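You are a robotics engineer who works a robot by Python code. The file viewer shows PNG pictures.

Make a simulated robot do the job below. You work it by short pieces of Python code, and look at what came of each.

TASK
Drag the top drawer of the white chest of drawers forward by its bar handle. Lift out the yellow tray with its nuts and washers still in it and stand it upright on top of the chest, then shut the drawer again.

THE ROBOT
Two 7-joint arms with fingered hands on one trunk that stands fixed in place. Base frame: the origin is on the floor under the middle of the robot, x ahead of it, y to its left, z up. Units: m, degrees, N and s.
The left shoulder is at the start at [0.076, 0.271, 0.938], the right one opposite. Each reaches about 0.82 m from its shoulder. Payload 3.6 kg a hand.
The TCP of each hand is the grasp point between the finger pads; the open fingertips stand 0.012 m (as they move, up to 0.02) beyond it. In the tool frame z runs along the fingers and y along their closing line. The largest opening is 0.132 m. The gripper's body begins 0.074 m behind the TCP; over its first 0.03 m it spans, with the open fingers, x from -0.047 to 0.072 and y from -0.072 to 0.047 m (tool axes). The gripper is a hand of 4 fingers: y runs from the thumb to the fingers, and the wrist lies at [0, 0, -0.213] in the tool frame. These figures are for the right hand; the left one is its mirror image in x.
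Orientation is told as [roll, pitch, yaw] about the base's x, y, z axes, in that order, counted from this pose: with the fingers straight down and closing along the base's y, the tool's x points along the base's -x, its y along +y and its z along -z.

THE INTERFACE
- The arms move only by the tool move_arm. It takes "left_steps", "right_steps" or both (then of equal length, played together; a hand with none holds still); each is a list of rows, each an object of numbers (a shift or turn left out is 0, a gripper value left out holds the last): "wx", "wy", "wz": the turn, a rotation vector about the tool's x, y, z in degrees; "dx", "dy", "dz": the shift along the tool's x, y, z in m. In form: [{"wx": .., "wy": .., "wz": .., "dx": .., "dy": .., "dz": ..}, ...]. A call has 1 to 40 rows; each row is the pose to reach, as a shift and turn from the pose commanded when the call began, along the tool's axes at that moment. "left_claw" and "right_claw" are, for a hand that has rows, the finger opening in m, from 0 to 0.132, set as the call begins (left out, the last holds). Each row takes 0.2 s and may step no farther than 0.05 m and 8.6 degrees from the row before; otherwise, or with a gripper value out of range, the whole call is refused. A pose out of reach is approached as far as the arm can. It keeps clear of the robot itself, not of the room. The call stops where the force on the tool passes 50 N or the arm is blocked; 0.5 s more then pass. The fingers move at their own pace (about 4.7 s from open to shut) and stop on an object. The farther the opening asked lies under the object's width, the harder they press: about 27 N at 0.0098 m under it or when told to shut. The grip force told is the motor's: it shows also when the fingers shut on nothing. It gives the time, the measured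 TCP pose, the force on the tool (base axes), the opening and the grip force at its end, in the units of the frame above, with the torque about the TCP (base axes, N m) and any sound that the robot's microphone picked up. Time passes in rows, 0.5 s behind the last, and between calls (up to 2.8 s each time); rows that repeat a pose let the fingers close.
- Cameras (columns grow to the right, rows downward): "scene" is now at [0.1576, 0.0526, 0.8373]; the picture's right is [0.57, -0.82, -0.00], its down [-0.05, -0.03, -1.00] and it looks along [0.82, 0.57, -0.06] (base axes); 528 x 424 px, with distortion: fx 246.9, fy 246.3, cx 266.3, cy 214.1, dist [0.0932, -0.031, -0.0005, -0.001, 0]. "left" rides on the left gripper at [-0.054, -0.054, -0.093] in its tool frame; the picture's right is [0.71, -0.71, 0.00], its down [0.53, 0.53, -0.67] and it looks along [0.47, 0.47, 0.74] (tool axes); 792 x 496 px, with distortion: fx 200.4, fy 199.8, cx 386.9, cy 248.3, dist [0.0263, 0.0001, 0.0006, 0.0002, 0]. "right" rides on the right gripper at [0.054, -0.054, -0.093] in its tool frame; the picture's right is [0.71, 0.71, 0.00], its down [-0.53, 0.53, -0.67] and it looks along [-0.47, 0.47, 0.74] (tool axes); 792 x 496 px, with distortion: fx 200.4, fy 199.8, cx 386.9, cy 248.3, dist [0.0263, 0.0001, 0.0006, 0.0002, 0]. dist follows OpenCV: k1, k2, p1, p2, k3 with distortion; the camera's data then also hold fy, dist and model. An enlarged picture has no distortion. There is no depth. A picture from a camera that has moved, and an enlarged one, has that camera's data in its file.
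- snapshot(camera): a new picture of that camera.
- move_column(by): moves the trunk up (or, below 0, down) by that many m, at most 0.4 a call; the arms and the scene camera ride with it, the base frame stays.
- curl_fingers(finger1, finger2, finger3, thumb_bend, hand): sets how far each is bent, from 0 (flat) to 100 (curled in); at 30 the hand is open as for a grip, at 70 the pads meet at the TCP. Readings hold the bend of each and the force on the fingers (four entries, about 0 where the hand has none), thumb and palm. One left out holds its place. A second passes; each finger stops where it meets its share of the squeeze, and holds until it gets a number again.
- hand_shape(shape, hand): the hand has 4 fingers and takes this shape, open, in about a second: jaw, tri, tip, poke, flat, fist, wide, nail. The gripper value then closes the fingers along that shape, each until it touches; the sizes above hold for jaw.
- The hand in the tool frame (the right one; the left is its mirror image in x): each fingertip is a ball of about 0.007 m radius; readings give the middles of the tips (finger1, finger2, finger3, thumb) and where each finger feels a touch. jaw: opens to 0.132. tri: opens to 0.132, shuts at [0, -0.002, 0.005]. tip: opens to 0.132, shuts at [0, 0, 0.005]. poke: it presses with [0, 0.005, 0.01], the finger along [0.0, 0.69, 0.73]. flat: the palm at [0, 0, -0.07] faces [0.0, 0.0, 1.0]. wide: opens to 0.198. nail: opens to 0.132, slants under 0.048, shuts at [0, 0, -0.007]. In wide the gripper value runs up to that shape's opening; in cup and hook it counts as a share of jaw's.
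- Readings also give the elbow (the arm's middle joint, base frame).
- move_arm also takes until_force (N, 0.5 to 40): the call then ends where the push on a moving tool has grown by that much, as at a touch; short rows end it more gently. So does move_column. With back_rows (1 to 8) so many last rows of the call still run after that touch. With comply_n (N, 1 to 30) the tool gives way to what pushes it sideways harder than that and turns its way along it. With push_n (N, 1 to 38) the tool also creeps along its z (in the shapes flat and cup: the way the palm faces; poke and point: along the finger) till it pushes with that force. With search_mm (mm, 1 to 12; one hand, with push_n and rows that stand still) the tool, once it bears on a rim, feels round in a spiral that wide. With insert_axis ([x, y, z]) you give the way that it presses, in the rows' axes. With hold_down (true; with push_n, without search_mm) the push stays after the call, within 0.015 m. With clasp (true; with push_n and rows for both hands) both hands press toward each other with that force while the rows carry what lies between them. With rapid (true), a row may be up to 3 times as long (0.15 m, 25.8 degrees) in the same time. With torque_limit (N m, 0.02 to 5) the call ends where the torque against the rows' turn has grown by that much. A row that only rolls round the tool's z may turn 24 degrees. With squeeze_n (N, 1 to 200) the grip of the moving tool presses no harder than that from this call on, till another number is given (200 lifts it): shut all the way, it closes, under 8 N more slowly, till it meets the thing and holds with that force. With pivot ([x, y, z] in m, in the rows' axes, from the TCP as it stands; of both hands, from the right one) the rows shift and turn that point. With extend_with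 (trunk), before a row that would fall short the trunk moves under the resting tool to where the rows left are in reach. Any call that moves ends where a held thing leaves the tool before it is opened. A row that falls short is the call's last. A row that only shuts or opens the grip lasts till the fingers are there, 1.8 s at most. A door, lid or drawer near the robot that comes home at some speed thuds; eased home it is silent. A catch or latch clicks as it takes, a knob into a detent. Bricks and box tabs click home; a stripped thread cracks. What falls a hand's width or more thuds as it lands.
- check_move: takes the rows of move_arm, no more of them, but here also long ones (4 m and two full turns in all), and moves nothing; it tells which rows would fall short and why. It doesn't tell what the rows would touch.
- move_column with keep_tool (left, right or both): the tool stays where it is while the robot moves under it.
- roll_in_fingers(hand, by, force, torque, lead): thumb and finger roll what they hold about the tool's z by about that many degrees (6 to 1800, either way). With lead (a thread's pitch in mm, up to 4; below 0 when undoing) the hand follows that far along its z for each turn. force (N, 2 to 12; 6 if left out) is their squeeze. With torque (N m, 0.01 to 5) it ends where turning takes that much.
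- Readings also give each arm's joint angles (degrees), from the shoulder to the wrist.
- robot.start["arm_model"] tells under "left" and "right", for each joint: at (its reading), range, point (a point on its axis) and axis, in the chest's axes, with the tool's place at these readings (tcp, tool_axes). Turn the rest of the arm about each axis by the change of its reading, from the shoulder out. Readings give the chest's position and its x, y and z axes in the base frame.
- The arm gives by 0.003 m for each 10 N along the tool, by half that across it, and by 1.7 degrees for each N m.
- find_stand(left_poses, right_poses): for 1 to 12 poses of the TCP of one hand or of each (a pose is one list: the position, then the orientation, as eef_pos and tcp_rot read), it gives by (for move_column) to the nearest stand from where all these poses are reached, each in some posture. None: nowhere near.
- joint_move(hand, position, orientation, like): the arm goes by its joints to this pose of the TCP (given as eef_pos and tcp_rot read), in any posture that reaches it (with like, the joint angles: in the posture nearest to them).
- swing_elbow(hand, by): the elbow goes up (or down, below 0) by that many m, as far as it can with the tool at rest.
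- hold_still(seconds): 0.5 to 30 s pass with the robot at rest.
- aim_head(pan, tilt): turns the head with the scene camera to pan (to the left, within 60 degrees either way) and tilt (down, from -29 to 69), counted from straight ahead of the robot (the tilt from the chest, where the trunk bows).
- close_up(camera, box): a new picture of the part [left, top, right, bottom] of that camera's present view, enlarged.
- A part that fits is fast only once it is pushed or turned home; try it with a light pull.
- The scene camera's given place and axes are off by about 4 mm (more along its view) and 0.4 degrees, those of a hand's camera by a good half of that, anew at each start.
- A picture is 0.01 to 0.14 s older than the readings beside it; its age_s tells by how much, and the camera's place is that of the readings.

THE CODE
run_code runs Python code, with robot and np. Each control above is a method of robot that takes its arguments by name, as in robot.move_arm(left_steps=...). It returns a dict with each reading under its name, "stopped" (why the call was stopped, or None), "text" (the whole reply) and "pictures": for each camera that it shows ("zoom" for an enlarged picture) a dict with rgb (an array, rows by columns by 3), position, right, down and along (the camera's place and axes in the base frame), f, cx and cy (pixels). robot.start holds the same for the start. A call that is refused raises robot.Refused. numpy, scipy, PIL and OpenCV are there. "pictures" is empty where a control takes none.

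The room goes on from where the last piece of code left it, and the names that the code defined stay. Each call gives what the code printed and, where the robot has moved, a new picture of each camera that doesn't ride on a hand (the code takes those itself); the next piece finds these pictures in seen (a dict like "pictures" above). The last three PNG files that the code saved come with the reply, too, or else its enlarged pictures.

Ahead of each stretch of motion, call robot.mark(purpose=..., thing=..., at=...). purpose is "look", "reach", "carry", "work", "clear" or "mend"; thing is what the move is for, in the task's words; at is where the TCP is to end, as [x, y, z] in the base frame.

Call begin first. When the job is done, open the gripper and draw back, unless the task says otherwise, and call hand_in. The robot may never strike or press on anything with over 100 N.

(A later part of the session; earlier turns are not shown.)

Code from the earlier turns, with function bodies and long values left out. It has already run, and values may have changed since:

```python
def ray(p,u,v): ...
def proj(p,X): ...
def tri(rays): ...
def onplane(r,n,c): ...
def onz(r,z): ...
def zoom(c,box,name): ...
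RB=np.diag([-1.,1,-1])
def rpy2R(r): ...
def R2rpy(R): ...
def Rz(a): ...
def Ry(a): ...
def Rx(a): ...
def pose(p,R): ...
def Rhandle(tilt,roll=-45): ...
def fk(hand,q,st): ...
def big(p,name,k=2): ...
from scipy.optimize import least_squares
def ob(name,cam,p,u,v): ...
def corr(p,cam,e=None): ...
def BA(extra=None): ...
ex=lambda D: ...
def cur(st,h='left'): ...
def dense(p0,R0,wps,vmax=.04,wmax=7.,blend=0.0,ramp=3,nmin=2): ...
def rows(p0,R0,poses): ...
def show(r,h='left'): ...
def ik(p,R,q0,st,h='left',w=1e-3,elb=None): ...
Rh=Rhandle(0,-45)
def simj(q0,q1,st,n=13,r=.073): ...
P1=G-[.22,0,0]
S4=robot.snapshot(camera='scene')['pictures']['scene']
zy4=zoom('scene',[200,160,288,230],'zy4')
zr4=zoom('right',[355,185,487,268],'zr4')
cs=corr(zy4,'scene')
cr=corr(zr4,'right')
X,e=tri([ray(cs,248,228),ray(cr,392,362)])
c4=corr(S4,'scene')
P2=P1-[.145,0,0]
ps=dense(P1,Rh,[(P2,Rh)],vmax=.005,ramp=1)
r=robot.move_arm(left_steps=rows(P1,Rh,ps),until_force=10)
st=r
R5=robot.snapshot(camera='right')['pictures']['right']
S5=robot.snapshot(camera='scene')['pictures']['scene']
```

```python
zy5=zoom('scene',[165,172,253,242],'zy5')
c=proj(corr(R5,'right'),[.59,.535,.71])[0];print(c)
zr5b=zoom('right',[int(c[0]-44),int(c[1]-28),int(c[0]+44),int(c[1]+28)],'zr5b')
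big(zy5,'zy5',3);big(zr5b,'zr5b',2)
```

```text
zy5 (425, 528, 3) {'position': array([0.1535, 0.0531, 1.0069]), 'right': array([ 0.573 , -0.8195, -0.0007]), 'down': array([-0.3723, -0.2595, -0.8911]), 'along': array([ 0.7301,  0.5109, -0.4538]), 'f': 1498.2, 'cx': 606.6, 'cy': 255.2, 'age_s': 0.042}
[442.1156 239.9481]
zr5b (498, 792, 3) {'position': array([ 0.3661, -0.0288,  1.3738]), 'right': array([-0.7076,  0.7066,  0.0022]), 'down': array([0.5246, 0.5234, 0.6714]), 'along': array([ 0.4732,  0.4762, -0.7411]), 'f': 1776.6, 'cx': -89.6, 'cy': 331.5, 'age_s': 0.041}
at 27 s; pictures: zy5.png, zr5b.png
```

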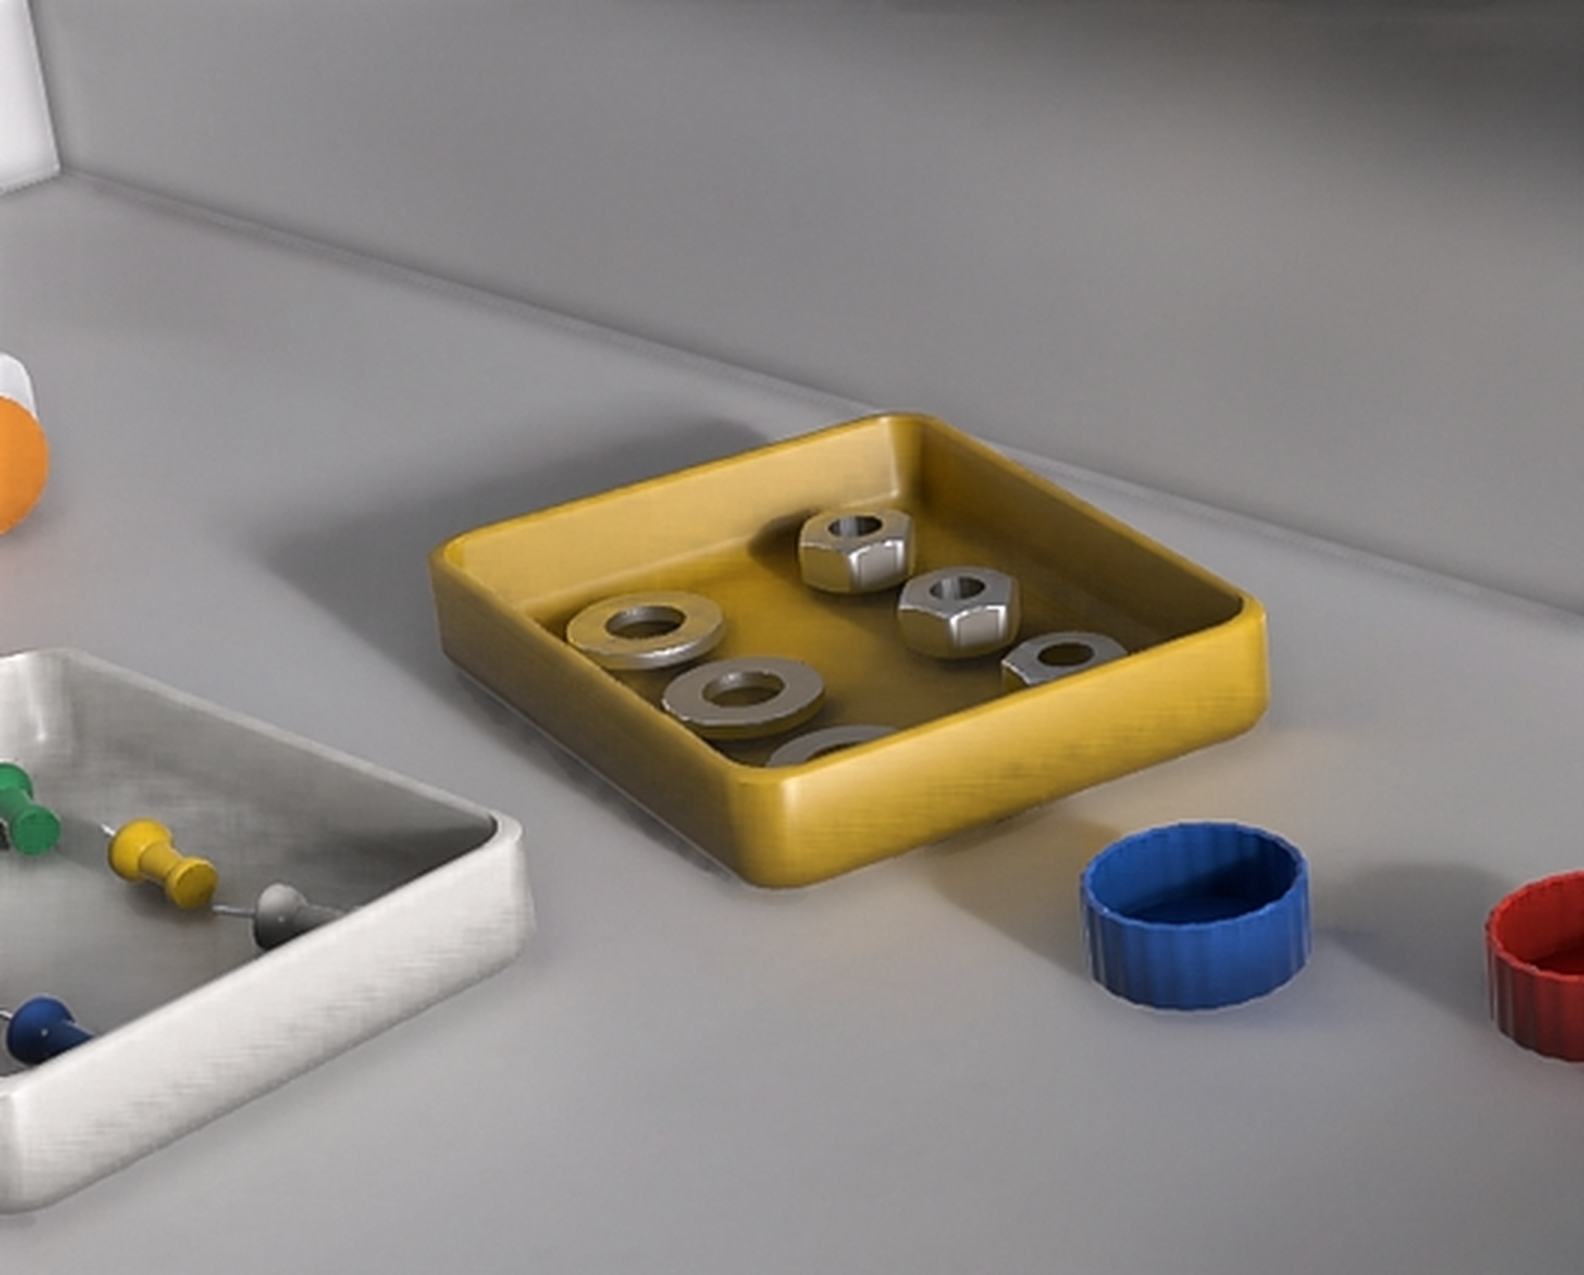

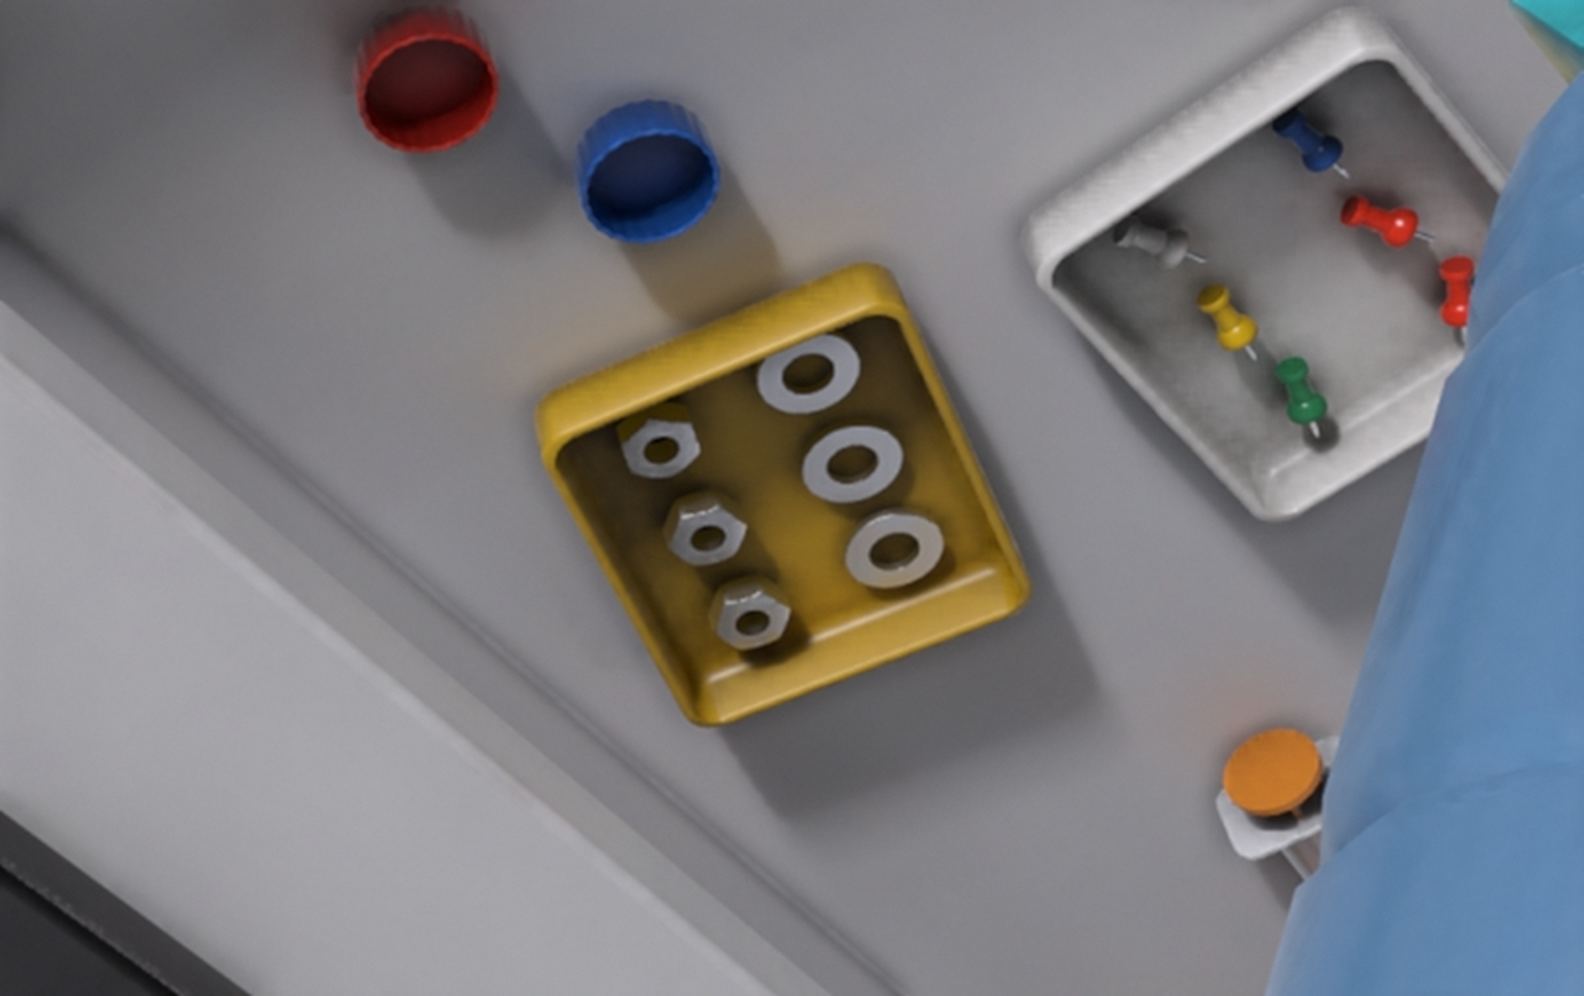

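```python
def ob3(n,c,p,u,v,k): ob(n,c,p,(u+.5)/k-.5,(v+.5)/k-.5)
for n,a,b in (('nut1',(855,524),(753,621)),('nut2',(957,588),(707,538)),('nut3',(1066,654),(660,450)),('wash1',(645,622),(894,550)),('wash2',(743,688),(852,464)),('capb',(1194,873),(650,186))):
    ob3(n,'scene',zy5,*a,3);ob3(n,'right',zr5b,*b,2)
D=BA(ex)
for k,v in D.items(): print(k,v)
cs=corr(zy5,'scene');cr=corr(zr5b,'right')
def rk(p,u,v,k): return ray(p,(u+.5)/k-.5,(v+.5)/k-.5)
# rim centre-line points: side 0 near(-a), 1 far(+a), 2 right(-b), 3 left(+b)
rim=[(0,rk(cs,470,584,3)),(0,rk(cs,700,752,3)),(1,rk(cs,960,433,3)),(1,rk(cs,1220,582,3)),(2,rk(cs,830,760,3)),(2,rk(cs,1200,634,3)),(3,rk(cs,500,522,3)),(3,rk(cs,850,423,3)),
     (0,rk(cr,920,355,2)),(0,rk(cr,1010,560,2)),(1,rk(cr,565,492,2)),(1,rk(cr,680,694,2)),(2,rk(cr,600,421,2)),(2,rk(cr,850,319,2)),(3,rk(cr,750,712,2)),(3,rk(cr,990,620,2))]
def rimres(x,rim):
    cx,cy,z,yaw,A,B=x;out=[]
    for s_,r_ in rim:
        q=Rz(-yaw)@(onz(r_,z)-[cx,cy,z])
        out.append([q[0]+A/2,q[0]-A/2,q[1]+B/2,q[1]-B/2][s_])
    return np.array(out)
sol=least_squares(rimres,[.595,.535,.714,-15,.085,.11],args=(rim,));print(sol.x,sol.fun.round(4))
TR=sol.x
cx,cy,z,yaw,A,B=TR;b=Rz(yaw)[:,1]
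print('bottom',onplane(rk(cs,1000,817,3),b,b@np.array([cx,cy,0])-B/2-.001))
print('white',[onz(rk(cr,*uv,2),z) for uv in ((1042,285),(1262,517),(1395,55))])
print('orange',onz(rk(cr,1272,772,2),.707))
print('back',onz(rk(cs,1500,590,3),.695))
```

```text
cost 10.484373586421558 160
{'scene': (array([0.0034, 0.0025, 0.0021]), array([0.03, 0.43, 0.51])), 'left': (array([ 0.0001, -0.0024,  0.001 ]), array([0.12, 0.14, 0.2 ])), 'right': (array([-0.0002,  0.0003, -0.0003]), array([-0.19,  0.05,  0.03]))}
[1.  0.3 0.6 0.6 0.9 0.7 0.4 0.4 0.8 1.  0.2 0.4 0.3 1.1 0.4 0.3 0.2 0.3
 0.3 0.5 0.3 0.6 0.2 0.8 0.5 0.6 0.5 0.5 0.2 0.2 0.4 0.4 0.5 0.5 0.1 0.1
 0.1 0.2 0.2 0.2 0.1 0.1 0.1 0.2 0.2 0.3]
FL [0.6223 0.8976 0.8576]
FR [0.6173 0.0024 0.8579]
capb [0.5576 0.4313 0.7097]
corkFR [0.6756 0.0511 0.8754]
fl [0.6315 0.5135 0.7495]
fr [0.6313 0.3855 0.7495]
hl [0.5937 0.5338 0.7496]
hr [0.5935 0.3664 0.7496]
nut1 [0.6178 0.5575 0.7093]
nut2 [0.6103 0.5275 0.7084]
nut3 [0.6019 0.4966 0.7083]
padFR [0.6967 0.3438 0.8747]
wash1 [0.5816 0.5681 0.7031]
wash2 [0.5733 0.5374 0.7031]
[  0.5906   0.5324   0.7164 -15.3987   0.0873   0.1078] [-0.0006 -0.0012  0.0002 -0.0002 -0.0003  0.0006  0.0006  0.0004  0.0007
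  0.0011  0.0004 -0.0004 -0.0003  0.0001 -0.0003 -0.0007]
bottom [0.5698 0.4812 0.6988]
white [array([0.5087, 0.512 , 0.7164]), array([0.5086, 0.6101, 0.7164]), array([0.4211, 0.5127, 0.7164])]
orange [0.5535 0.6996 0.707 ]
back [0.6799 0.4745 0.695 ]
at 27 s; pictures: none, as the robot has not moved
```

```python
TC=np.array([.5906,.5324]);TY=-15.4;ZF=.697
a_=Rz(TY)[:,0];b_=Rz(TY)[:,1]
W=np.r_[TC,0]-a_*.0437
def Rtray(yaw,lean,roll=45): return Rz(yaw)@Ry(-lean)@RB@Rz(roll)
def boxes(pull=.352):
    xf=.6315-pull
    return {'front':([xf,.015,.66],[xf+.019,.88,.834]),'bar':([xf-.044,.366,.743],[xf,.534,.756]),'top':([.617,0,.833],[1.08,.9,.858]),'floor':([xf,.03,.66],[.69,.87,.697]),'side':([xf,.84,.66],[.65,.87,.81])}
def spheres(q,st,r=.027):
    t,T,pts=fk('left',q,st);S=[]
    for a in np.linspace(.3,1,5): S.append(('upper',pts[1]+(pts[3]-pts[1])*a,.06))
    for a in np.linspace(0,1,9): S.append(('fore',pts[3]+(pts[5]-pts[3])*a,.055))
    for z in (-.17,-.14,-.11,-.085): S.append(('hand',t+T@[0,0,z],.047))
    S.append(('cam',t+T@[-.06,-.06,-.1],.028));S.append(('cable',t+T@[-.05,-.05,-.135],.02))
    for d in ([1,0],[0,1],[-1,0],[0,-1]):
        S.append(('tip',t+T@[d[0]*r,d[1]*r,.005],.008));S.append(('knuckle',t+T@[d[0]*(.033+.55*r),d[1]*(.033+.55*r),-.028],.011))
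    return S
def clear(q,st,pull=.352,r=.027):
    best=(9,)
    for n,c,rad in spheres(q,st,r):
        for bn,(lo,hi) in boxes(pull).items():
            d=np.linalg.norm(c-np.clip(c,lo,hi))-rad
            if d<best[0]: best=(round(float(d),3),n,bn)
    return best
def simj(q0,q1,st,n=11,pull=.352):
    for a in np.linspace(0,1,n):
        q=q0+(q1-q0)*a;t,T,pts=fk('left',q,st)
        print(round(a,2),t.round(3),'z',T[:,2].round(2),'elb',pts[3].round(2),clear(q,st,pull))
def simc(q,poses,st,pull=.352,v=True):
    for p,R in poses:
        q,e,pts=ik(p,R,q,st)
        if v: print(np.round(p,3),q.round(0),round(e,3),'elb',pts[3].round(2),clear(q,st,pull))
    return q
qn=np.array(st['left_joint angles']);pn,Rn=cur(st)
up=dense(pn,Rn,[([.21,.45,.752],Rh),([.21,.46,.86],Rh),([.30,.48,.92],Rhandle(10))],blend=.5)
qu=simc(qn,up,st)
PA=W+[-.02,.005,.89]
for roll,q0 in ((45,[100,75,-90,55,-100,90,-100]),(-135,[100,75,-90,55,80,-90,-100])):
    qa,e,pts=ik(PA,Rtray(TY,10,roll),q0,st,elb=(2,1.12));print(roll,qa.round(0),e,pts[3])
    simj(qu,qa,st)
```

```text
[0.24  0.45  0.752] [ -38.   62.  -33.  109. -110.  -59.  -72.] 0.0 elb [-0.11  0.54  0.99] (0.002, 'tip', 'bar')
[0.22  0.45  0.758] [ -41.   64.  -33.  110. -111.  -62.  -71.] 0.0 elb [-0.12  0.54  1.  ] (0.003, 'tip', 'bar')
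[0.21  0.453 0.785] [ -46.   68.  -30.  116. -110.  -64.  -73.] 0.0 elb [-0.12  0.55  1.03] (0.014, 'tip', 'bar')
[0.21  0.456 0.821] [ -52.   74.  -26.  122. -106.  -65.  -74.] 0.0 elb [-0.12  0.56  1.07] (0.043, 'tip', 'bar')
[0.216 0.461 0.855] [ -59.   80.  -20.  128. -101.  -67.  -75.] 0.0 elb [-0.1   0.57  1.1 ] (0.051, 'tip', 'front')
[0.239 0.467 0.879] [-65.  88. -11. 133. -92. -67. -77.] 0.0 elb [-0.07  0.58  1.14] (0.037, 'tip', 'front')
[0.27  0.473 0.9  ] [-63. 113. -17. 137. -77. -84. -73.] 0.0 elb [0.05 0.58 1.19] (0.039, 'tip', 'front')
[0.29  0.478 0.913] [-54. 124. -26. 139. -70. -87. -67.] 0.0 elb [0.1  0.56 1.22] (0.044, 'knuckle', 'front')
[0.3  0.48 0.92] [-51. 129. -28. 139. -67. -88. -64.] 0.0 elb [0.12 0.55 1.24] (0.048, 'knuckle', 'front')
45 [  62.   79.  -60.   70.  -85.   76. -146.] 9.678693671255e-07 [0.2042 0.5513 1.1201]
0.0 [0.3  0.48 0.92] z [ 0.98 -0.   -0.17] elb [0.12 0.55 1.24] (0.048, 'knuckle', 'front')
0.1 [0.33  0.496 0.902] z [ 0.97 -0.06 -0.24] elb [0.09 0.56 1.24] (0.025, 'knuckle', 'front')
0.2 [0.359 0.515 0.884] z [ 0.94 -0.09 -0.32] elb [0.07 0.57 1.22] (0.014, 'knuckle', 'front')
0.3 [0.387 0.535 0.866] z [ 0.91 -0.1  -0.41] elb [0.06 0.58 1.21] (0.021, 'hand', 'front')
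0.4 [0.414 0.554 0.85 ] z [ 0.86 -0.1  -0.51] elb [0.05 0.58 1.18] (0.026, 'hand', 'front')
0.5 [0.44  0.568 0.836] z [ 0.79 -0.1  -0.61] elb [0.06 0.59 1.16] (0.041, 'hand', 'front')
0.6 [0.464 0.577 0.827] z [ 0.7  -0.09 -0.71] elb [0.08 0.59 1.14] (0.066, 'hand', 'front')
0.7 [0.486 0.578 0.825] z [ 0.59 -0.09 -0.8 ] elb [0.1  0.59 1.12] (0.099, 'hand', 'front')
0.8 [0.505 0.574 0.833] z [ 0.47 -0.08 -0.88] elb [0.13 0.58 1.11] (0.084, 'tip', 'top')
0.9 [0.52  0.563 0.854] z [ 0.32 -0.07 -0.94] elb [0.17 0.57 1.11] (0.067, 'knuckle', 'top')
1.0 [0.528 0.549 0.89 ] z [ 0.17 -0.05 -0.98] elb [0.2  0.55 1.12] (0.063, 'tip', 'top')
-135 [  62.   79.  -60.   70.   95.  -76. -146.] 9.682095146903038e-07 [0.2042 0.5514 1.1201]
0.0 [0.3  0.48 0.92] z [ 0.98 -0.   -0.17] elb [0.12 0.55 1.24] (0.048, 'knuckle', 'front')
0.1 [0.326 0.574 0.937] z [ 0.95  0.31 -0.07] elb [0.09 0.56 1.24] (0.055, 'knuckle', 'front')
0.2 [0.331 0.659 0.955] z [0.81 0.58 0.02] elb [0.07 0.57 1.22] (0.071, 'knuckle', 'front')
0.3 [0.321 0.728 0.961] z [0.6  0.8  0.04] elb [0.06 0.58 1.21] (0.076, 'knuckle', 'front')
0.4 [0.308 0.774 0.949] z [ 0.36  0.93 -0.04] elb [0.05 0.58 1.18] (0.067, 'knuckle', 'front')
0.5 [0.302 0.795 0.922] z [ 0.14  0.97 -0.2 ] elb [0.06 0.59 1.16] (0.048, 'knuckle', 'front')
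0.6 [0.314 0.788 0.886] z [-0.01  0.9  -0.43] elb [0.08 0.59 1.14] (0.029, 'tip', 'front')
0.7 [0.346 0.756 0.855] z [-0.07  0.75 -0.66] elb [0.1  0.59 1.12] (0.012, 'knuckle', 'front')
0.8 [0.398 0.702 0.839] z [-0.04  0.52 -0.85] elb [0.13 0.58 1.11] (0.053, 'knuckle', 'front')
0.9 [0.462 0.631 0.849] z [ 0.05  0.25 -0.97] elb [0.17 0.57 1.11] (0.109, 'knuckle', 'top')
1.0 [0.528 0.549 0.89 ] z [ 0.17 -0.05 -0.98] elb [0.2  0.55 1.12] (0.063, 'tip', 'top')
at 27 s; pictures: none, as the robot has not moved
```

```python
Rg=Rtray(TY,10,-135)
PA=np.array([.52,.551,.885])
wps=[([.205,.45,.752],Rh),([.205,.49,.875],Rz(-4)@Rhandle(18,-60)),([.33,.525,.92],Rz(-10)@Rhandle(42,-92)),(PA,Rg)]
ps=dense(pn,Rn,wps,blend=.5,vmax=.035,wmax=6.5)
print(len(ps),robot.check_move(left_steps=rows(pn,Rn,ps))['text'])
qe=simc(qn,ps,st)
GT=W+[0,0,.7145]
for lean in (8,10,12,15):
    for x in (.64,.65,.66,.67):
        print(lean,x,robot.find_stand(left_poses=[pose(GT,Rtray(TY,lean,-135)),pose([x,.253,.876],Rtray(0,lean,-135)),pose([x,.253,.90],Rtray(0,lean,-135))])['by'],end='; ')
    print()
```

```text
22 left hand would fall short: row 18, 19, 20, 21, 22 (row 18: joint 2, 5 at its end (1 is at the shoulder); short by 0.016 m and 5.0 degrees; another posture of the arm reaches the last pose; with extend_with the robot looks for a place from which the rows are in reach)
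left fingertips at the last pose, as now bent (base frame): [[0.516, 0.555, 0.879], [0.513, 0.549, 0.877], [0.519, 0.548, 0.88], [0.523, 0.555, 0.881]]
[0.241 0.45  0.751] [ -38.   62.  -33.  109. -110.  -59.  -72.] 0.0 elb [-0.11  0.54  0.99] (0.003, 'tip', 'bar')
[0.221 0.451 0.754] [ -41.   63.  -33.  110. -112.  -62.  -71.] 0.0 elb [-0.12  0.54  1.  ] (0.005, 'tip', 'bar')
[0.206 0.457 0.772] [ -46.   69.  -32.  115. -109.  -62.  -70.] 0.0 elb [-0.12  0.55  1.03] (0.017, 'tip', 'bar')
[0.205 0.466 0.803] [ -53.   79.  -27.  122. -102.  -62.  -68.] 0.0 elb [-0.1   0.57  1.09] (0.03, 'tip', 'bar')
[0.205 0.477 0.834] [-64.  92. -21. 129. -94. -67. -63.] 0.0 elb [-0.05  0.58  1.15] (0.055, 'tip', 'bar')
[0.207 0.487 0.864] [-64. 116. -30. 134. -85. -84. -54.] 0.0 elb [0.06 0.58 1.2 ] (0.066, 'tip', 'front')
[0.22  0.494 0.88 ] [-60. 129. -38. 136. -80. -89. -43.] 0.0 elb [0.12 0.55 1.23] (0.058, 'tip', 'front')
[0.24  0.5   0.888] [-56. 137. -41. 138. -75. -87. -32.] 0.0 elb [0.15 0.53 1.25] (0.045, 'tip', 'front')
[0.261 0.506 0.895] [-51. 145. -43. 138. -72. -83. -20.] 0.0 elb [0.17 0.5  1.27] (0.037, 'tip', 'front')
[0.281 0.511 0.902] [-41. 147. -47. 137. -73. -71. -10.] 0.0 elb [0.16 0.49 1.3 ] (0.036, 'tip', 'front')
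[0.302 0.517 0.91 ] [-29. 147. -49. 134. -76. -57.   1.] 0.0 elb [0.14 0.48 1.32] (0.043, 'tip', 'front')
[0.322 0.523 0.916] [-22. 147. -48. 131. -81. -46.  13.] 0.0 elb [0.12 0.48 1.33] (0.051, 'tip', 'front')
[0.344 0.527 0.917] [-20. 147. -44. 127. -84. -36.  25.] 0.0 elb [0.12 0.47 1.34] (0.058, 'knuckle', 'front')
[0.366 0.53  0.913] [-21. 147. -37. 123. -86. -27.  35.] 0.0 elb [0.12 0.47 1.33] (0.06, 'knuckle', 'front')
[0.388 0.533 0.909] [-24. 147. -30. 119. -95. -19.  52.] 0.0 elb [0.13 0.47 1.33] (0.067, 'knuckle', 'front')
[0.41  0.536 0.905] [ -29.  147.  -22.  112. -118.  -14.   83.] 0.0 elb [0.15 0.47 1.32] (0.079, 'knuckle', 'front')
[0.432 0.539 0.901] [ -35.  147.  -14.  105. -155.  -14.  126.] 0.0 elb [0.16 0.47 1.31] (0.095, 'knuckle', 'front')
[0.454 0.542 0.897] [ -41.  147.   -8.   97. -164.  -19.  141.] 0.111 elb [0.18 0.47 1.3 ] (0.109, 'knuckle', 'front')
[0.476 0.545 0.893] [ -48.  147.   -3.   89. -164.  -25.  146.] 0.27 elb [0.19 0.48 1.28] (0.12, 'tip', 'top')
[0.498 0.548 0.889] [ -55.  147.    3.   81. -164.  -32.  151.] 0.433 elb [0.2  0.48 1.26] (0.103, 'tip', 'top')
[0.513 0.55  0.886] [ -60.  147.    6.   76. -164.  -36.  155.] 0.546 elb [0.21 0.48 1.25] (0.093, 'tip', 'top')
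[0.52  0.551 0.885] [ -62.  147.    8.   73. -164.  -37.  156.] 0.604 elb [0.21 0.49 1.24] (0.089, 'tip', 'top')
8 0.64 None; 8 0.65 None; 8 0.66 None; 8 0.67 None; 
10 0.64 None; 10 0.65 None; 10 0.66 None; 10 0.67 None; 
12 0.64 None; 12 0.65 None; 12 0.66 None; 12 0.67 None; 
15 0.64 -0.2; 15 0.65 None; 15 0.66 None; 15 0.67 None;
at 27 s; pictures: scene
```

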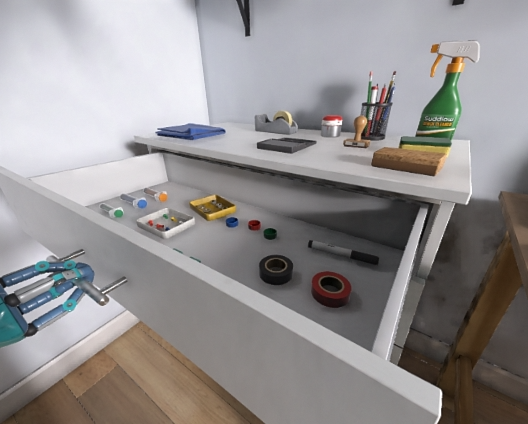

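```python
for lean in (10,15,20,25):
    print('grasp',lean,robot.find_stand(left_poses=[pose(GT,Rtray(TY,lean,45))])['by'])
    for x in (.62,.64,.66,.68,.70):
        Rr=Rtray(0,lean,45);Pp=np.array([x,.253,.876])
        t=robot.check_move(left_steps=rows(pn,Rn,[([.2,.45,.75],Rh),([.3,.5,.9],Rh),(Pp,Rr)]))['text'].split('\n')[0]
        q,e,pts=ik(Pp,Rr,[90,30,-60,30,-100,70,-100],st)
        print(lean,x,robot.find_stand(left_poses=[pose(Pp,Rr)])['by'],'d %.3f'%np.linalg.norm(Pp-Rr[:,2]*.213-pts[1]),q.round(0),round(e,3),t[-130:])
```

```text
grasp 10 -0.3
10 0.62 -0.1 d 0.534 [  78.   44.  -68.   66. -100.   81.  -97.] 0.0 every row is in reach
10 0.64 None d 0.554 [  80.   40.  -67.   58. -100.   80. -102.] 0.0 every row is in reach
10 0.66 None d 0.574 [  81.   35.  -67.   47. -100.   80. -108.] 0.0 every row is in reach
10 0.68 None d 0.593 [  84.   28.  -66.   31. -101.   79. -116.] 0.0 every row is in reach
10 0.7 None d 0.613 [  88.   20.  -72.   11.  -93.   75. -127.] 0.073 t pose is in reach with the trunk moved by -0.05 m; with extend_with the robot looks for a place from which the rows are in reach)
grasp 15 -0.3
15 0.62 -0.1 d 0.516 [  77.   47.  -68.   73. -104.   77.  -93.] 0.0 every row is in reach
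15 0.64 -0.1 d 0.536 [  78.   44.  -68.   66. -104.   76.  -97.] 0.0 every row is in reach
15 0.66 None d 0.556 [  80.   40.  -68.   57. -103.   76. -102.] 0.0 every row is in reach
15 0.68 None d 0.576 [  81.   35.  -67.   46. -103.   75. -108.] 0.0 every row is in reach
15 0.7 None d 0.596 [  84.   27.  -66.   29. -102.   74. -117.] 0.0 every row is in reach
grasp 20 -0.3
20 0.62 -0.1 d 0.499 [  75.   50.  -68.   79. -109.   73.  -88.] 0.0 every row is in reach
20 0.64 -0.1 d 0.519 [  77.   46.  -68.   72. -108.   73.  -92.] 0.0 every row is in reach
20 0.66 -0.1 d 0.539 [  78.   43.  -68.   64. -107.   72.  -97.] 0.0 every row is in reach
20 0.68 None d 0.559 [  79.   39.  -68.   55. -106.   71. -102.] 0.0 every row is in reach
20 0.7 None d 0.578 [  81.   34.  -67.   44. -105.   70. -108.] 0.0 every row is in reach
grasp 25 -0.3
25 0.62 -0.1 d 0.483 [  73.   51.  -67.   85. -114.   71.  -84.] 0.0 every row is in reach
25 0.64 -0.1 d 0.503 [  75.   49.  -68.   78. -113.   69.  -87.] 0.0 every row is in reach
25 0.66 -0.1 d 0.522 [  76.   46.  -68.   71. -112.   68.  -91.] 0.0 every row is in reach
25 0.68 -0.1 d 0.542 [  78.   42.  -68.   63. -111.   67.  -96.] 0.0 every row is in reach
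25 0.7 None d 0.562 [  79.   38.  -68.   54. -109.   66. -101.] 0.0 every row is in reach
at 27 s; pictures: scene
```

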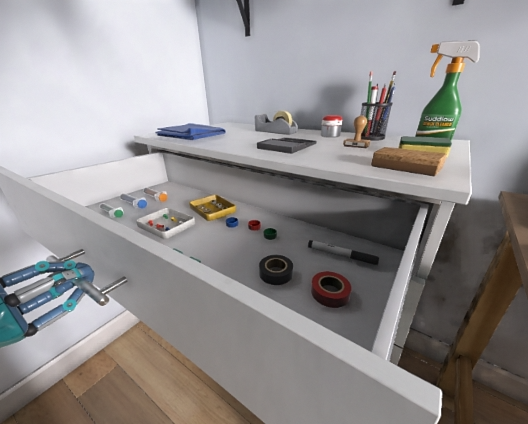

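```python
PA=np.array([.52,.551,.865])
for roll in (45,-135):
  for yy,t1,t2 in ((.55,0,10),(.55,5,25),(.58,0,15),(.52,0,10)):
    Rg=Rtray(TY,10,roll);dr=roll+45
    wps=[([.205,.45,.752],Rh),([.205,yy,.885],Rhandle(t1,-45+dr*.15)),([.36,yy+.01,.925],Rz(-4)@Rhandle(t2,-45+dr*.35)),(PA,Rg)]
    ps=dense(pn,Rn,wps,blend=.5,vmax=.035,wmax=6.5)
    print(roll,yy,t1,t2,len(ps),robot.check_move(left_steps=rows(pn,Rn,ps))['text'].split('\n')[0][:170])
    if (yy,t2)==(.55,10): qe=simc(qn,ps,st)
```

```text
45 0.55 0 10 28 left hand would fall short: row 25, 26, 27, 28 (row 25: joint 2, 5 at its end (1 is at the shoulder); short by 0.012 m and 7.0 degrees; another posture of the arm reaches
[0.24  0.45  0.751] [ -38.   62.  -33.  109. -110.  -59.  -72.] 0.0 elb [-0.11  0.54  0.99] (0.003, 'tip', 'bar')
[0.22  0.451 0.754] [ -41.   63.  -33.  109. -112.  -62.  -71.] 0.0 elb [-0.12  0.54  1.  ] (0.005, 'tip', 'bar')
[0.206 0.463 0.77 ] [ -45.   67.  -32.  111. -112.  -65.  -71.] 0.0 elb [-0.12  0.55  1.02] (0.017, 'tip', 'bar')
[0.205 0.483 0.796] [ -49.   72.  -28.  114. -109.  -66.  -72.] 0.0 elb [-0.11  0.56  1.05] (0.024, 'tip', 'bar')
[0.205 0.504 0.823] [ -55.   78.  -23.  116. -107.  -69.  -72.] 0.0 elb [-0.1   0.57  1.09] (0.045, 'tip', 'bar')
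[0.205 0.524 0.851] [ -62.   85.  -17.  118. -103.  -73.  -72.] 0.0 elb [-0.09  0.58  1.12] (0.061, 'tip', 'front')
[0.208 0.543 0.876] [-66.  98. -20. 119. -96. -84. -72.] 0.0 elb [-0.03  0.59  1.16] (0.061, 'tip', 'front')
[0.23  0.551 0.891] [-66. 109. -22. 120. -89. -90. -73.] 0.0 elb [0.03 0.58 1.18] (0.048, 'tip', 'front')
[0.262 0.554 0.9  ] [-63. 118. -24. 121. -82. -91. -74.] 0.0 elb [0.07 0.58 1.2 ] (0.035, 'tip', 'front')
[0.295 0.556 0.908] [-60. 125. -26. 121. -76. -90. -74.] 0.0 elb [0.1  0.56 1.22] (0.026, 'knuckle', 'front')
[0.328 0.558 0.917] [-56. 130. -27. 120. -72. -86. -74.] 0.0 elb [0.13 0.55 1.23] (0.03, 'knuckle', 'front')
[0.356 0.559 0.922] [-53. 135. -27. 118. -70. -81. -73.] 0.0 elb [0.14 0.53 1.25] (0.041, 'knuckle', 'front')
[0.371 0.559 0.921] [-52. 138. -27. 116. -70. -77. -72.] 0.0 elb [0.15 0.52 1.26] (0.047, 'knuckle', 'front')
[0.381 0.559 0.917] [-52. 142. -27. 114. -72. -74. -71.] 0.0 elb [0.17 0.51 1.26] (0.051, 'knuckle', 'front')
[0.392 0.558 0.913] [-53. 145. -28. 111. -74. -71. -70.] 0.0 elb [0.18 0.5  1.27] (0.057, 'knuckle', 'front')
[0.403 0.558 0.909] [-52. 147. -27. 109. -78. -66. -68.] 0.0 elb [0.19 0.49 1.27] (0.063, 'knuckle', 'front')
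[0.413 0.557 0.905] [-50. 147. -26. 106. -83. -59. -67.] 0.0 elb [0.19 0.49 1.27] (0.071, 'knuckle', 'front')
[0.424 0.556 0.901] [-49. 147. -24. 103. -89. -53. -64.] 0.0 elb [0.19 0.49 1.28] (0.08, 'knuckle', 'front')
[0.435 0.556 0.897] [-49. 147. -21.  99. -97. -47. -60.] 0.0 elb [0.19 0.48 1.28] (0.089, 'knuckle', 'front')
[0.445 0.555 0.893] [ -49.  147.  -17.   96. -106.  -41.  -54.] 0.0 elb [0.19 0.48 1.28] (0.1, 'knuckle', 'front')
[0.456 0.555 0.889] [ -50.  147.  -13.   92. -118.  -37.  -46.] 0.0 elb [0.19 0.48 1.27] (0.111, 'knuckle', 'front')
[0.467 0.554 0.885] [ -52.  147.   -8.   88. -132.  -34.  -35.] 0.0 elb [0.2  0.48 1.27] (0.123, 'knuckle', 'front')
[0.477 0.553 0.881] [ -55.  147.   -2.   83. -148.  -34.  -23.] 0.0 elb [0.2  0.48 1.26] (0.114, 'tip', 'top')
[0.488 0.553 0.877] [ -59.  147.    5.   78. -164.  -35.  -12.] 0.012 elb [0.21 0.48 1.25] (0.102, 'tip', 'top')
[0.499 0.552 0.873] [ -62.  147.    7.   75. -164.  -36.  -16.] 0.204 elb [0.21 0.49 1.24] (0.096, 'tip', 'top')
[0.509 0.552 0.869] [ -64.  147.    9.   74. -164.  -36.  -20.] 0.399 elb [0.21 0.49 1.24] (0.091, 'tip', 'top')
[0.516 0.551 0.866] [ -65.  147.   10.   73. -164.  -35.  -23.] 0.528 elb [0.22 0.49 1.23] (0.088, 'tip', 'top')
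[0.52  0.551 0.865] [ -65.  147.   10.   73. -164.  -35.  -24.] 0.593 elb [0.22 0.49 1.23] (0.086, 'tip', 'top')
45 0.55 5 25 26 left hand would fall short: row 22, 23, 24, 25, 26 (row 22: joint 2, 5 at its end (1 is at the shoulder); short by 0.004 m and 2.0 degrees; another posture of the arm rea
45 0.58 0 15 28 left hand would fall short: row 25, 26, 27, 28 (row 25: joint 2, 5 at its end (1 is at the shoulder); short by 0.013 m and 7.0 degrees; another posture of the arm reaches
45 0.52 0 10 27 left hand would fall short: row 24, 25, 26, 27 (row 24: joint 2, 5 at its end (1 is at the shoulder); short by 0.013 m and 7.0 degrees; another posture of the arm reaches
-135 0.55 0 10 26 every row is in reach
[0.24  0.45  0.751] [ -38.   62.  -33.  109. -110.  -59.  -72.] 0.0 elb [-0.11  0.54  0.99] (0.003, 'tip', 'bar')
[0.22  0.451 0.754] [ -41.   63.  -33.  109. -112.  -62.  -71.] 0.0 elb [-0.12  0.54  1.  ] (0.006, 'tip', 'bar')
[0.206 0.464 0.77 ] [ -45.   67.  -32.  111. -111.  -65.  -68.] 0.0 elb [-0.12  0.55  1.02] (0.017, 'tip', 'bar')
[0.205 0.484 0.797] [ -49.   73.  -28.  114. -109.  -67.  -63.] 0.0 elb [-0.11  0.56  1.06] (0.025, 'tip', 'bar')
[0.205 0.504 0.824] [ -54.   80.  -24.  116. -106.  -70.  -58.] 0.0 elb [-0.1   0.57  1.09] (0.046, 'tip', 'bar')
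[0.205 0.525 0.852] [ -61.   87.  -19.  118. -102.  -75.  -52.] 0.0 elb [-0.08  0.58  1.13] (0.061, 'tip', 'front')
[0.209 0.544 0.877] [-66.  99. -20. 119. -95. -85. -46.] 0.0 elb [-0.03  0.59  1.16] (0.061, 'tip', 'front')
[0.232 0.551 0.892] [-66. 110. -22. 120. -88. -91. -40.] 0.0 elb [0.03 0.58 1.19] (0.047, 'tip', 'front')
[0.264 0.554 0.9  ] [-63. 119. -25. 121. -81. -91. -34.] 0.0 elb [0.07 0.57 1.2 ] (0.035, 'tip', 'front')
[0.298 0.556 0.909] [-59. 126. -26. 121. -75. -89. -26.] 0.0 elb [0.11 0.56 1.22] (0.025, 'knuckle', 'front')
[0.331 0.558 0.917] [-55. 131. -27. 120. -71. -85. -18.] 0.0 elb [0.13 0.55 1.24] (0.031, 'knuckle', 'front')
[0.358 0.559 0.922] [-51. 135. -27. 119. -68. -80. -11.] 0.0 elb [0.14 0.53 1.25] (0.043, 'knuckle', 'front')
[0.374 0.559 0.92 ] [-49. 139. -28. 120. -64. -74.  -6.] 0.0 elb [0.15 0.52 1.26] (0.049, 'knuckle', 'front')
[0.386 0.559 0.915] [-47. 143. -28. 121. -60. -68.  -1.] 0.0 elb [0.17 0.5  1.27] (0.054, 'knuckle', 'front')
[0.398 0.558 0.911] [-45. 146. -27. 121. -57. -61.   5.] 0.0 elb [0.18 0.49 1.29] (0.06, 'knuckle', 'front')
[0.41  0.557 0.906] [-42. 147. -25. 120. -55. -51.   8.] 0.0 elb [0.17 0.48 1.29] (0.067, 'knuckle', 'front')
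[0.422 0.556 0.902] [-40. 147. -23. 117. -54. -40.  12.] 0.0 elb [0.17 0.48 1.3 ] (0.075, 'knuckle', 'front')
[0.435 0.556 0.897] [-39. 147. -19. 114. -55. -29.  18.] 0.0 elb [0.17 0.48 1.3 ] (0.085, 'knuckle', 'front')
[0.447 0.555 0.892] [-39. 145. -14. 110. -57. -17.  23.] 0.0 elb [0.17 0.48 1.3 ] (0.095, 'knuckle', 'front')
[0.459 0.554 0.888] [-41. 140.  -5. 105. -58.  -3.  25.] 0.0 elb [0.16 0.5  1.29] (0.106, 'knuckle', 'front')
[0.471 0.554 0.883] [-46. 137.   6.  98. -53.  10.  22.] 0.0 elb [0.16 0.51 1.27] (0.118, 'knuckle', 'front')
[0.483 0.553 0.879] [-54. 138.  16.  91. -46.  21.  18.] 0.0 elb [0.17 0.51 1.26] (0.104, 'tip', 'top')
[0.496 0.552 0.874] [-61. 141.  22.  82. -36.  29.  13.] 0.0 elb [0.19 0.5  1.24] (0.091, 'tip', 'top')
[0.508 0.552 0.87 ] [-66. 147.  23.  72. -25.  38.   9.] 0.013 elb [0.22 0.48 1.23] (0.078, 'tip', 'top')
[0.516 0.551 0.867] [-66. 147.  24.  71. -26.  40.  12.] 0.154 elb [0.22 0.48 1.23] (0.08, 'tip', 'top')
[0.52  0.551 0.865] [-66. 147.  24.  71. -26.  41.  13.] 0.225 elb [0.22 0.48 1.23] (0.081, 'tip', 'top')
-135 0.55 5 25 24 left hand would fall short: row 23, 24 (row 23: joint 1, 2 at its end (1 is at the shoulder); short by 0.01 m and 4.0 degrees; another posture of the arm reaches the last
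-135 0.58 0 15 26 left hand would fall short: row 25, 26 (row 25: joint 1, 2 at its end (1 is at the shoulder); short by 0.009 m and 4.0 degrees; another posture of the arm reaches the las
-135 0.52 0 10 26 every row is in reach
at 27 s; pictures: scene
```

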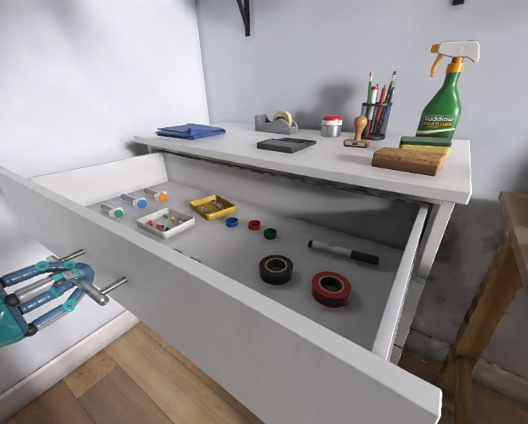

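```python
import itertools,time
t0=time.time()
Rg=Rtray(TY,10,-135)
targets={}
for z in (.89,.93):
    for ez in (1.08,1.16):
        qa,e,pts=ik(np.array([.52,.551,z]),Rg,[70,75,-70,65,-90,80,34],st,elb=(2,ez));targets[(z,ez)]=qa;print(z,ez,qa.round(0),round(e,4))
res=[]
for x,y,z,tilt in itertools.product((.21,.28),(.48,),(.89,.93),(-30,-15,0)):
    wps=[([.205,.45,.752],Rh),([.205,.47,.86],Rhandle(tilt*.7,-50)),([x,y,z],Rhandle(tilt,-55))]
    ps=dense(pn,Rn,wps,blend=.5,vmax=.035,wmax=6.5)
    qu=simc(qn,ps,st,v=False)
    for k,qa in targets.items():
        cl=min(clear(qu+(qa-qu)*a,st) for a in np.linspace(0,1,13))
        T=np.array([fk('left',qu+(qa-qu)*a,st)[0] for a in np.linspace(0,1,13)])
        res.append((cl,(x,y,z,tilt),k,qu.round(0),np.linalg.norm(np.diff(T,axis=0),axis=1).sum().round(2),T[:,2].min().round(3),T[:,2].max().round(3),T[:,0].max().round(3)))
for r_ in sorted(res,key=lambda r:-r[0][0])[:25]: print(r_)
print(time.time()-t0)
```

```text
0.89 1.08 [ 48.  75. -36.  72. -96.  85.  34.] 0.0
0.89 1.16 [ 76.  83. -86.  73. -73.  67.  32.] 0.0
0.93 1.08 [  49.   73.  -28.   71. -100.   93.   34.] 0.0
0.93 1.16 [ 74.  84. -74.  73. -77.  75.  33.] 0.0
((0.017, 'hand', 'front'), (0.28, 0.48, 0.93, 0), (0.93, 1.08), array([-62., 119., -19., 136., -77., -93., -59.]), np.float64(0.36), np.float64(0.851), np.float64(0.93), np.float64(0.525))
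((0.009, 'hand', 'front'), (0.28, 0.48, 0.93, 0), (0.89, 1.08), array([-62., 119., -19., 136., -77., -93., -59.]), np.float64(0.34), np.float64(0.826), np.float64(0.93), np.float64(0.52))
((-0.0, 'hand', 'front'), (0.28, 0.48, 0.93, 0), (0.93, 1.16), array([-62., 119., -19., 136., -77., -93., -59.]), np.float64(0.38), np.float64(0.816), np.float64(0.93), np.float64(0.52))
((-0.012, 'hand', 'front'), (0.28, 0.48, 0.93, 0), (0.89, 1.16), array([-62., 119., -19., 136., -77., -93., -59.]), np.float64(0.38), np.float64(0.788), np.float64(0.93), np.float64(0.52))
((-0.022, 'hand', 'front'), (0.28, 0.48, 0.93, -15), (0.93, 1.08), array([-53.,  83., -12., 128., -98., -72., -62.]), np.float64(0.42), np.float64(0.806), np.float64(0.93), np.float64(0.536))
((-0.028, 'hand', 'front'), (0.21, 0.48, 0.93, 0), (0.93, 1.08), array([ -66.,  115.,  -29.,  137.,  -90., -101.,  -61.]), np.float64(0.47), np.float64(0.804), np.float64(0.93), np.float64(0.524))
((-0.031, 'hand', 'front'), (0.28, 0.48, 0.93, -15), (0.89, 1.08), array([-53.,  83., -12., 128., -98., -72., -62.]), np.float64(0.4), np.float64(0.783), np.float64(0.93), np.float64(0.527))
((-0.033, 'hand', 'front'), (0.28, 0.48, 0.89, 0), (0.93, 1.08), array([-57.,  90., -11., 130., -88., -66., -65.]), np.float64(0.39), np.float64(0.798), np.float64(0.93), np.float64(0.526))
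((-0.036, 'hand', 'front'), (0.21, 0.48, 0.93, 0), (0.89, 1.08), array([ -66.,  115.,  -29.,  137.,  -90., -101.,  -61.]), np.float64(0.45), np.float64(0.785), np.float64(0.93), np.float64(0.52))
((-0.041, 'hand', 'front'), (0.28, 0.48, 0.89, 0), (0.89, 1.08), array([-57.,  90., -11., 130., -88., -66., -65.]), np.float64(0.38), np.float64(0.778), np.float64(0.89), np.float64(0.521))
((-0.042, 'hand', 'front'), (0.28, 0.48, 0.93, -30), (0.93, 1.08), array([ -40.,   72.,  -19.,  119., -111.,  -77.,  -58.]), np.float64(0.45), np.float64(0.803), np.float64(0.93), np.float64(0.555))
((-0.043, 'hand', 'front'), (0.28, 0.48, 0.93, -15), (0.93, 1.16), array([-53.,  83., -12., 128., -98., -72., -62.]), np.float64(0.47), np.float64(0.769), np.float64(0.93), np.float64(0.529))
((-0.046, 'hand', 'front'), (0.21, 0.48, 0.93, -15), (0.93, 1.08), array([ -66.,   85.,  -13.,  128., -107.,  -83.,  -60.]), np.float64(0.51), np.float64(0.774), np.float64(0.93), np.float64(0.529))
((-0.047, 'hand', 'front'), (0.21, 0.48, 0.89, -30), (0.93, 1.08), array([ -45.,   68.,  -25.,  112., -120.,  -87.,  -55.]), np.float64(0.54), np.float64(0.758), np.float64(0.93), np.float64(0.55))
((-0.047, 'hand', 'front'), (0.21, 0.48, 0.89, -30), (0.93, 1.16), array([ -45.,   68.,  -25.,  112., -120.,  -87.,  -55.]), np.float64(0.58), np.float64(0.73), np.float64(0.93), np.float64(0.545))
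((-0.047, 'hand', 'front'), (0.21, 0.48, 0.89, -15), (0.89, 1.08), array([ -56.,   77.,  -21.,  122., -111.,  -79.,  -58.]), np.float64(0.5), np.float64(0.735), np.float64(0.89), np.float64(0.526))
((-0.047, 'hand', 'front'), (0.21, 0.48, 0.89, -15), (0.93, 1.08), array([ -56.,   77.,  -21.,  122., -111.,  -79.,  -58.]), np.float64(0.52), np.float64(0.753), np.float64(0.93), np.float64(0.534))
((-0.047, 'hand', 'front'), (0.21, 0.48, 0.89, -15), (0.93, 1.16), array([ -56.,   77.,  -21.,  122., -111.,  -79.,  -58.]), np.float64(0.56), np.float64(0.721), np.float64(0.93), np.float64(0.528))
((-0.047, 'hand', 'front'), (0.21, 0.48, 0.89, 0), (0.89, 1.08), array([-66.,  96., -20., 131., -96., -82., -62.]), np.float64(0.47), np.float64(0.751), np.float64(0.89), np.float64(0.52))
((-0.047, 'hand', 'front'), (0.21, 0.48, 0.89, 0), (0.89, 1.16), array([-66.,  96., -20., 131., -96., -82., -62.]), np.float64(0.51), np.float64(0.717), np.float64(0.89), np.float64(0.52))
((-0.047, 'hand', 'front'), (0.21, 0.48, 0.89, 0), (0.93, 1.08), array([-66.,  96., -20., 131., -96., -82., -62.]), np.float64(0.49), np.float64(0.769), np.float64(0.93), np.float64(0.524))
((-0.047, 'hand', 'front'), (0.21, 0.48, 0.89, 0), (0.93, 1.16), array([-66.,  96., -20., 131., -96., -82., -62.]), np.float64(0.52), np.float64(0.736), np.float64(0.93), np.float64(0.52))
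((-0.047, 'hand', 'front'), (0.21, 0.48, 0.93, -30), (0.89, 1.08), array([ -52.,   73.,  -19.,  120., -117.,  -87.,  -57.]), np.float64(0.51), np.float64(0.755), np.float64(0.93), np.float64(0.535))
((-0.047, 'hand', 'front'), (0.21, 0.48, 0.93, -30), (0.93, 1.08), array([ -52.,   73.,  -19.,  120., -117.,  -87.,  -57.]), np.float64(0.53), np.float64(0.776), np.float64(0.93), np.float64(0.544))
((-0.047, 'hand', 'front'), (0.21, 0.48, 0.93, -30), (0.93, 1.16), array([ -52.,   73.,  -19.,  120., -117.,  -87.,  -57.]), np.float64(0.58), np.float64(0.743), np.float64(0.93), np.float64(0.539))
10.345538139343262
at 27 s; pictures: none, as the robot has not moved
```

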